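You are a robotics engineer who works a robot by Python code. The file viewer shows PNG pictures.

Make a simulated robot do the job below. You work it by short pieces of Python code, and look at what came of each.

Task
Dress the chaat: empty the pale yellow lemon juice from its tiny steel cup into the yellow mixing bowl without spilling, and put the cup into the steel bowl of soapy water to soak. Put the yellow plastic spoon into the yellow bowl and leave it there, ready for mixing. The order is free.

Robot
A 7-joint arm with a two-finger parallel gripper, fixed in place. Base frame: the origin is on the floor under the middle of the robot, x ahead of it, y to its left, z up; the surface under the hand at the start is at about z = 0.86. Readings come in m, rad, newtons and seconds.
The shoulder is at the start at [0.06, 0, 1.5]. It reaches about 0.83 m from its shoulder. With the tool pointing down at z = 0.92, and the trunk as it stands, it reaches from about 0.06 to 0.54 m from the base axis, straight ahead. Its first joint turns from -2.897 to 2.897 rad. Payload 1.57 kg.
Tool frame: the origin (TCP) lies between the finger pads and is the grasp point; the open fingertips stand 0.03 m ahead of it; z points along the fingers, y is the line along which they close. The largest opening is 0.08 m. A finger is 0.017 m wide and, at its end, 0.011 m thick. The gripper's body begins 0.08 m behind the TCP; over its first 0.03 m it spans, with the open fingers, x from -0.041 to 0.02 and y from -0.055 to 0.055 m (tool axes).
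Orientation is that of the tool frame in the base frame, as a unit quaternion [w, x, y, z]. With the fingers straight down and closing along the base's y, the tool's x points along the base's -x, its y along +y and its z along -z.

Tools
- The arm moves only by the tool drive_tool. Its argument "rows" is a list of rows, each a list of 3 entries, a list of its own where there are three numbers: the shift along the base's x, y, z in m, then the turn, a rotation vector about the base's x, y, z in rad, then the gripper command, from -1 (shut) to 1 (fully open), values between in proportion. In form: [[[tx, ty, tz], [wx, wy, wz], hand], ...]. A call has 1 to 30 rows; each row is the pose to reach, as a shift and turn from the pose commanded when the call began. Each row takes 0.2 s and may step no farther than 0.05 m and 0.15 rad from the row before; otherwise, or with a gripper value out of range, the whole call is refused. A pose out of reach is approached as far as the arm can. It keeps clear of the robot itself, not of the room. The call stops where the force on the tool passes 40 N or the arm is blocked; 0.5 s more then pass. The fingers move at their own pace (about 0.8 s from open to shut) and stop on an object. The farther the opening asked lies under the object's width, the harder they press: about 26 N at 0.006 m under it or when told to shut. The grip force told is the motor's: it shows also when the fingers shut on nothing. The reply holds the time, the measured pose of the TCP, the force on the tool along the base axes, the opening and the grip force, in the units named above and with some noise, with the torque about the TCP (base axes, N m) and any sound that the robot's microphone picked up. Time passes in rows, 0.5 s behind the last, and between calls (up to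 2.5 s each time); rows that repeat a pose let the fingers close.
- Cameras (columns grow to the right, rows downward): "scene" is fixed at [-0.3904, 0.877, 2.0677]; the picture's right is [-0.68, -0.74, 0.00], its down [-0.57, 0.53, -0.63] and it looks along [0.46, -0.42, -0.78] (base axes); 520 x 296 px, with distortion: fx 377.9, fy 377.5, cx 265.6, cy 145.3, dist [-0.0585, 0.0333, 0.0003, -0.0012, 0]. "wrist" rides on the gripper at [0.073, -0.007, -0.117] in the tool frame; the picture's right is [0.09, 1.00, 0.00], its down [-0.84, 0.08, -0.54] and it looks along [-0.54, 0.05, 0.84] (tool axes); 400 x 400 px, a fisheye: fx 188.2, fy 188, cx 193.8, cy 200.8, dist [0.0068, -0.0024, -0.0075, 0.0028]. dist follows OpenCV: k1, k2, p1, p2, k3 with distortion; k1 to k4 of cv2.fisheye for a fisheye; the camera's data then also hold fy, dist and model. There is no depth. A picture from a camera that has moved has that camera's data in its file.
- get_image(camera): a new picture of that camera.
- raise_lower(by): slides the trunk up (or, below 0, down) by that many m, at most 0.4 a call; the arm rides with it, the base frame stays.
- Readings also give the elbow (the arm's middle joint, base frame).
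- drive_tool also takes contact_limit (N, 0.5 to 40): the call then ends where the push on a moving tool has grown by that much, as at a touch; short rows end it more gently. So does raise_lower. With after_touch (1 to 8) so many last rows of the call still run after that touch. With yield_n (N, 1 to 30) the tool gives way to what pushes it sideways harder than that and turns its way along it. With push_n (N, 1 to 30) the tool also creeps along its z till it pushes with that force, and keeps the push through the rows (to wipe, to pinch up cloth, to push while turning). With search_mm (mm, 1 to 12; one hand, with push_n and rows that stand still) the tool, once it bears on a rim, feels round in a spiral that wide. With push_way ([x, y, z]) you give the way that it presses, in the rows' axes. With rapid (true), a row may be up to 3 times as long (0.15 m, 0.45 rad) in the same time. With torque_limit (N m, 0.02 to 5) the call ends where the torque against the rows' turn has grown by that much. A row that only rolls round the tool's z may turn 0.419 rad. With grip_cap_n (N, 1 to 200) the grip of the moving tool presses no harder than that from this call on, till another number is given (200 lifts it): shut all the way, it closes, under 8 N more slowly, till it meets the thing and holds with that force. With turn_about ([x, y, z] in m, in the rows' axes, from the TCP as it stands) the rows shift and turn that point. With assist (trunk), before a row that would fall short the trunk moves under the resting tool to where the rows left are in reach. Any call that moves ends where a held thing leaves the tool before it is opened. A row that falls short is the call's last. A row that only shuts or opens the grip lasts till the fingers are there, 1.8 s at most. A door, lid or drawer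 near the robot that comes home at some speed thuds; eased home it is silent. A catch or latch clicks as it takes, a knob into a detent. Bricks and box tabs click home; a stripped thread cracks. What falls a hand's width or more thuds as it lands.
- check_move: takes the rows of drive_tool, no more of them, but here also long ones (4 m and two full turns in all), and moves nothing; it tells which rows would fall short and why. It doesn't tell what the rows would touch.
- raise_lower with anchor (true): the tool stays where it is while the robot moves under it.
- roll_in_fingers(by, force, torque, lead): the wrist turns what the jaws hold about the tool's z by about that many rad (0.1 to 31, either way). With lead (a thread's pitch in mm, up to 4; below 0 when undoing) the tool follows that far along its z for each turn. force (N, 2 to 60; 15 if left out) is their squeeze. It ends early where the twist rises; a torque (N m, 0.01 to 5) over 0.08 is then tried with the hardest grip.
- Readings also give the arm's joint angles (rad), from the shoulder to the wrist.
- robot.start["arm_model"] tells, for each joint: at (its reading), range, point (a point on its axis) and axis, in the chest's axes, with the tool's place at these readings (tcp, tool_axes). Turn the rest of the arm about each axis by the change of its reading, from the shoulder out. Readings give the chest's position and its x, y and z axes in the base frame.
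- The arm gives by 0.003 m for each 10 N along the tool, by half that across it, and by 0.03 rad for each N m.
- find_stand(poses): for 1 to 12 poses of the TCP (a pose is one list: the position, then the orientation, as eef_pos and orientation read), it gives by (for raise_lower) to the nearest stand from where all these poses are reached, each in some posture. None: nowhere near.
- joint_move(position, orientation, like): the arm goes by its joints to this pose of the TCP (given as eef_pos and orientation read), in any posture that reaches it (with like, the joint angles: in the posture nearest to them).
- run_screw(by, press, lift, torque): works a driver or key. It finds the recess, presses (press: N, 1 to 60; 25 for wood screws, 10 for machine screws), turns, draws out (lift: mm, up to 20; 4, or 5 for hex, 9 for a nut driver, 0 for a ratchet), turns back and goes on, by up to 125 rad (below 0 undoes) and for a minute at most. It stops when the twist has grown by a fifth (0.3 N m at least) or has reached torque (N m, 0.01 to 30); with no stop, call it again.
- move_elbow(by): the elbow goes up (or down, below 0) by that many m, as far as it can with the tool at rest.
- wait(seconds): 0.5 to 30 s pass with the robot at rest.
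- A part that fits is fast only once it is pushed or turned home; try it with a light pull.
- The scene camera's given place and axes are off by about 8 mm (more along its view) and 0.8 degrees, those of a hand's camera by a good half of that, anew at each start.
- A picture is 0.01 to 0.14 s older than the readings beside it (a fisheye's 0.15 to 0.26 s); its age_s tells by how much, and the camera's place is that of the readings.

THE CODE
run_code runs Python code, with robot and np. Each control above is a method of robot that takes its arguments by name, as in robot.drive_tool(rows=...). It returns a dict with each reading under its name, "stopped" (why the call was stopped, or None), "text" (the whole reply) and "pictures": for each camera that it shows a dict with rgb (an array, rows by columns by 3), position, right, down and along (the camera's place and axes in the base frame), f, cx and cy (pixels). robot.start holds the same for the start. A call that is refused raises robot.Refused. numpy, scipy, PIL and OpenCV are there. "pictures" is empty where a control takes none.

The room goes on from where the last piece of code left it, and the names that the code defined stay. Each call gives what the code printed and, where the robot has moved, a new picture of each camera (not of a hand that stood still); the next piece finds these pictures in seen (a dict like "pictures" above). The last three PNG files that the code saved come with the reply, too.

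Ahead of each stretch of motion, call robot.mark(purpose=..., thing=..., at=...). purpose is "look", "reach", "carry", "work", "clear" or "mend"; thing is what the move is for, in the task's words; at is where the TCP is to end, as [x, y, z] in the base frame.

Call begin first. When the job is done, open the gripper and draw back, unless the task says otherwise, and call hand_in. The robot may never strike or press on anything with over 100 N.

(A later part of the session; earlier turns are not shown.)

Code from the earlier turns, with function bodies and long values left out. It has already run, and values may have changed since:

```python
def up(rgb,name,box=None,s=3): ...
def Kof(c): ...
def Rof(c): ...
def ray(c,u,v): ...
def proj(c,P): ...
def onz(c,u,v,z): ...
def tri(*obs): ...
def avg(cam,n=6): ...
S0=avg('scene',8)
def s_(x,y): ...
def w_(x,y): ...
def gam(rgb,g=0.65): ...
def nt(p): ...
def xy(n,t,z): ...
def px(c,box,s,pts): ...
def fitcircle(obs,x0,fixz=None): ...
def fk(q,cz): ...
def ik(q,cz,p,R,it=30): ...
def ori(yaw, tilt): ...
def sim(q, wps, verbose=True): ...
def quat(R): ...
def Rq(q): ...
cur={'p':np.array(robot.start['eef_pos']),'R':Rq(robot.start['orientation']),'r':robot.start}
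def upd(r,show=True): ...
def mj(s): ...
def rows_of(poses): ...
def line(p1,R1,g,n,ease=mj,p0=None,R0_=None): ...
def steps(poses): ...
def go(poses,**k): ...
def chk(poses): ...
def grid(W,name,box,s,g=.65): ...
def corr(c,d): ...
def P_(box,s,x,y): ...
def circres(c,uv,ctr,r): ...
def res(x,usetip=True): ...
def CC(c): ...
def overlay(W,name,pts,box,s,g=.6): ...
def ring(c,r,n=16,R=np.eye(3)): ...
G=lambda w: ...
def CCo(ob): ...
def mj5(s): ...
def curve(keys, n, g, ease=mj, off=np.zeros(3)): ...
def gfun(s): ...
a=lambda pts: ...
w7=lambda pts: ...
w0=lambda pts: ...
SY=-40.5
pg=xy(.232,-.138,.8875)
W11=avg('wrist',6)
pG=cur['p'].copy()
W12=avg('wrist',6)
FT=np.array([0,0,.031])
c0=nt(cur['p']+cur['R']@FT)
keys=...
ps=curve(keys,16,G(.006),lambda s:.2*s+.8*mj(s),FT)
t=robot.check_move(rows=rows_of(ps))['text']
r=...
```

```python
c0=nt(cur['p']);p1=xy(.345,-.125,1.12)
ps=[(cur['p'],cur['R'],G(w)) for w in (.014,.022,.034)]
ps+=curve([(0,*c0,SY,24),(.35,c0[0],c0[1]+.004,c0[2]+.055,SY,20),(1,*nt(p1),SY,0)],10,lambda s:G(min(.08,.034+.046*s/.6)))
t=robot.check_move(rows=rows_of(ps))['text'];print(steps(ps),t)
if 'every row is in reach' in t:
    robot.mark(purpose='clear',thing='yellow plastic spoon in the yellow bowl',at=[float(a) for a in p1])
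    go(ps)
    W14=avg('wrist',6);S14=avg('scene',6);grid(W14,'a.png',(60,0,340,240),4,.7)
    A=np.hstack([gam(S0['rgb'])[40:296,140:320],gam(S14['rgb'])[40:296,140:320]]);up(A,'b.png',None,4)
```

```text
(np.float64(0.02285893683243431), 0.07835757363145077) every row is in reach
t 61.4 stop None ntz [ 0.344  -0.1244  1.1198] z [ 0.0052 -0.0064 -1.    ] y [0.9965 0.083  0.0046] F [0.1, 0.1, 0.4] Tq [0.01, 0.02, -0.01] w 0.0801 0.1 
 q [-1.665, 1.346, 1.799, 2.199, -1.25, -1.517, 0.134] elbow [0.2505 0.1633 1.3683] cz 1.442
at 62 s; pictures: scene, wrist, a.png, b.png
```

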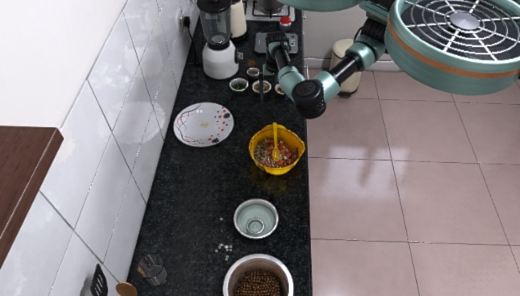

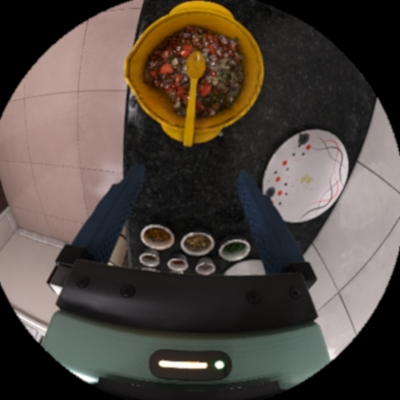

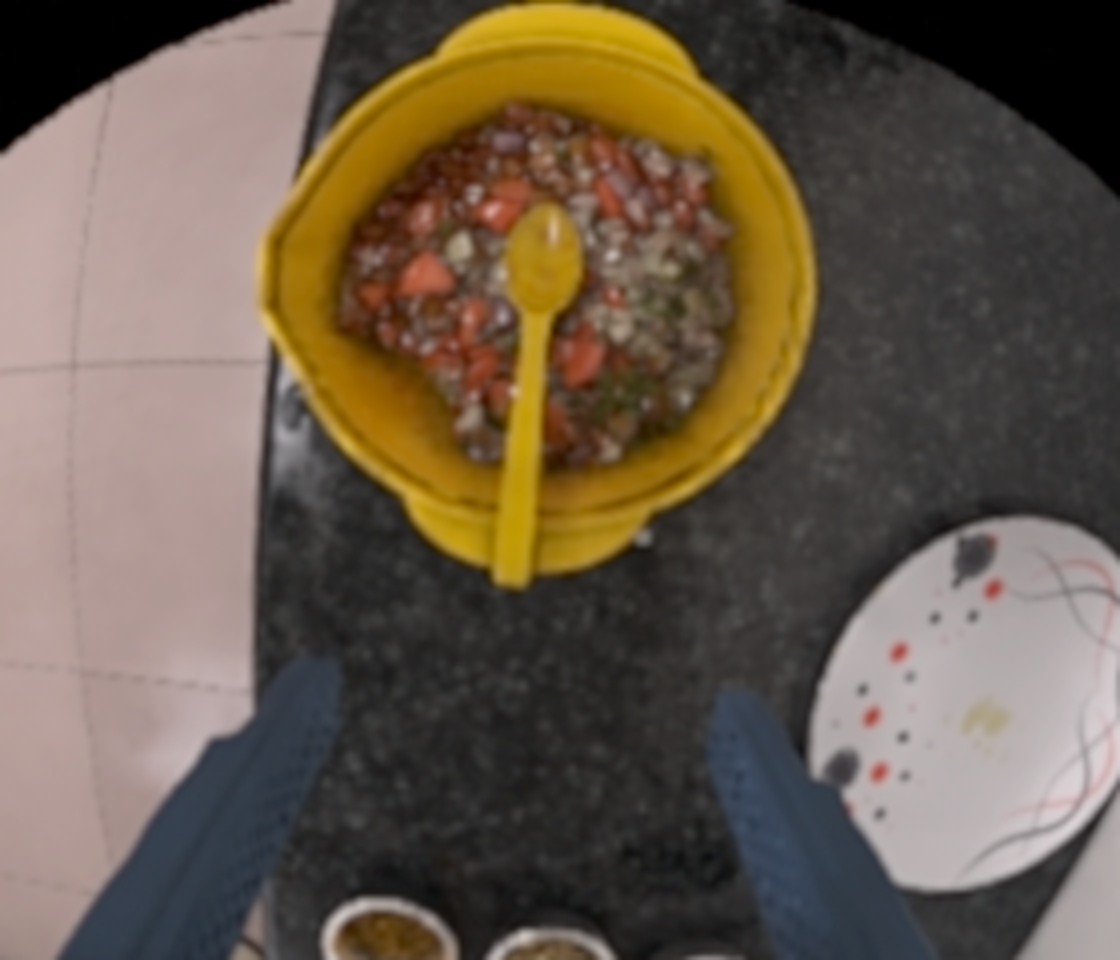

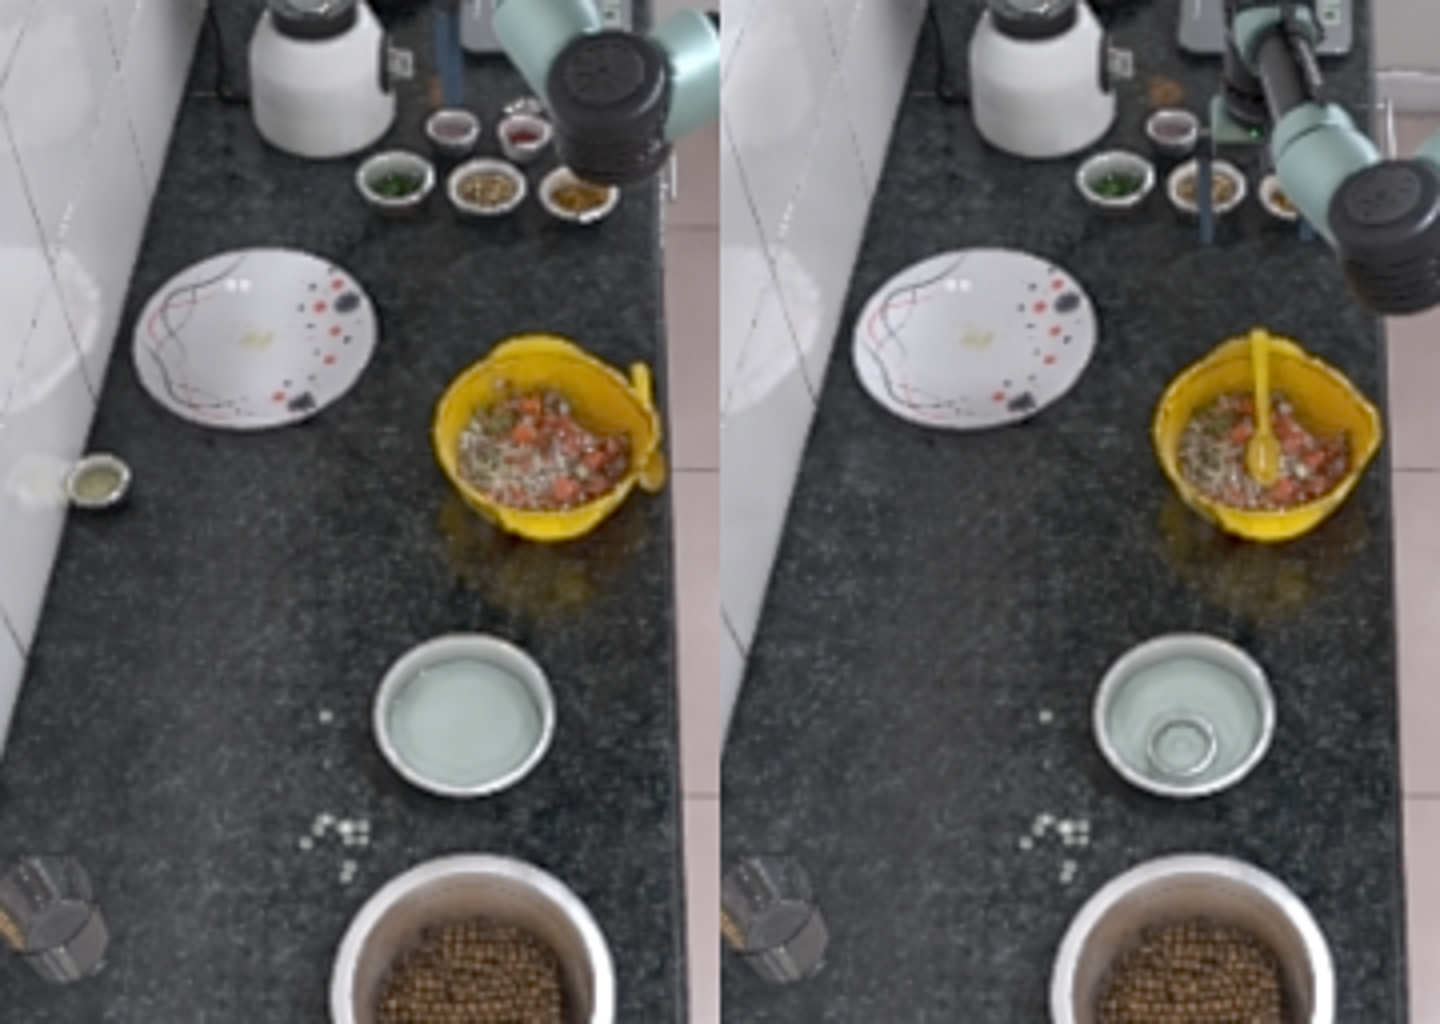

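```python
sp=CCo(px(W14,(60,0),4,[(643,538)]))[0];print('speck on counter',nt(onz(*sp,.862)))
# mirror image of the ceiling lamp, from the two start pictures
L,e=tri(*CCo([s_(425,988),w_(592,388)]));print('lamp image',L,e,'in last picture at',(proj(CC(W14),L)[0]-[60,0]+.5)*4)
for uv in [(607,359),(575,408),(600,372),(597,402)]:
    c,u,v=CCo([w_(*uv)])[0];print(uv,(proj(CC(W14),onz(c,u,v,L[2]))[0]-[60,0]+.5)*4)
W15=avg('wrist',8);S15=avg('scene',8)
grid(W15,'a.png',(165,90,245,155),12,.7)
u,v=proj(CC(S15),onz(*sp,.862))[0];print(u,v)
up(np.hstack([gam(S0['rgb'])[110:160,245:300],gam(S15['rgb'])[110:160,245:300]]),'b.png',None,12)
print(np.abs(W15['rgb'].astype(int)-W14['rgb'])[40:150,170:215].mean())
```

```text
speck on counter [ 0.4025 -0.1296  0.862 ]
lamp image [ 0.7588  0.2172 -0.8599] [0.0094, 0.0094] in last picture at [642.6783 508.0422]
(607, 359) [629.3859 462.2374]
(575, 408) [638.5942 543.3727]
(600, 372) [633.6814 482.5615]
(597, 402) [657.5297 518.2764]
258.66028773296733 135.41947213197406
1.843030303030303
at 62 s; pictures: a.png, b.png
```

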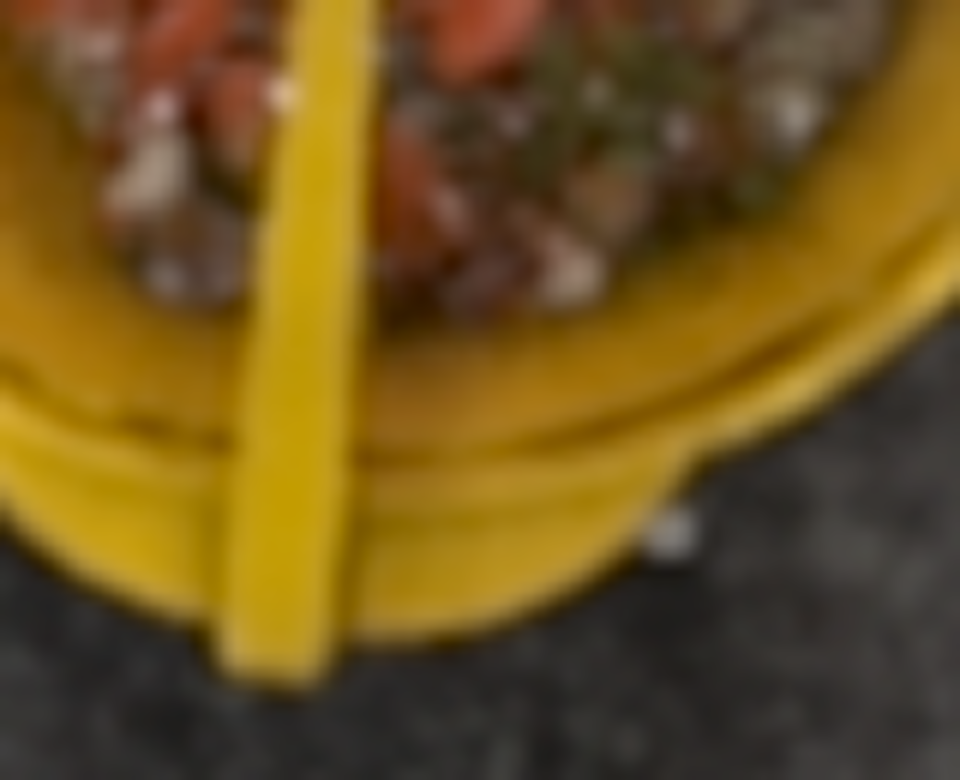

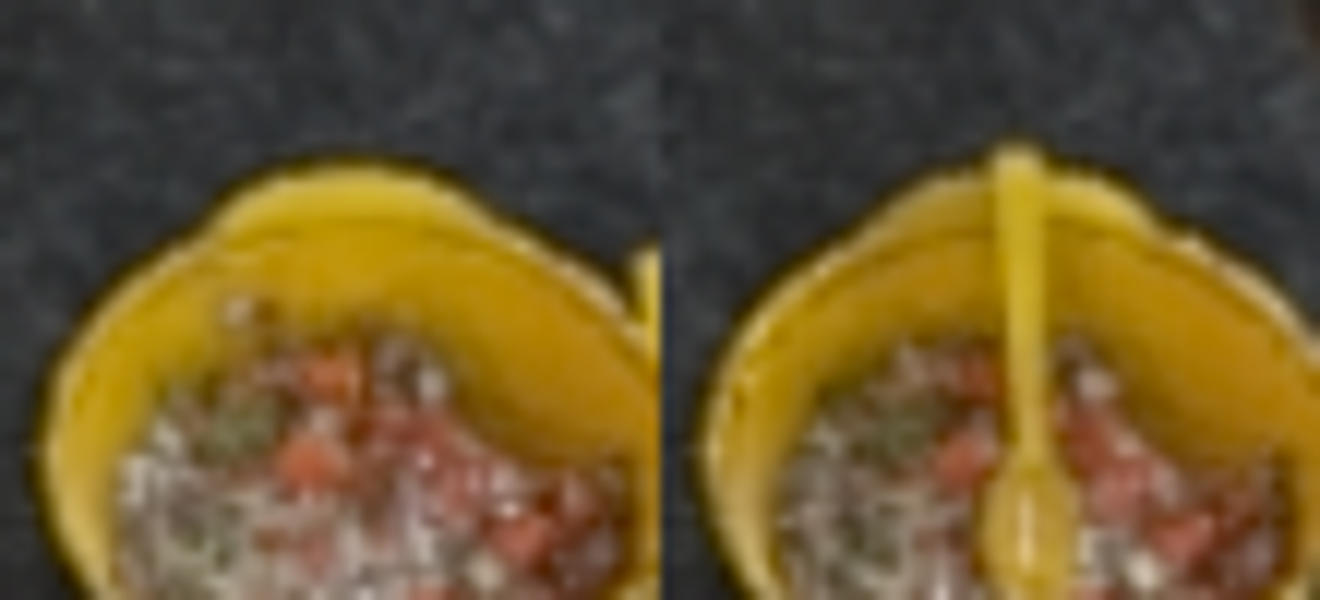

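Request:
hand_in()

```text
Handed in.
```

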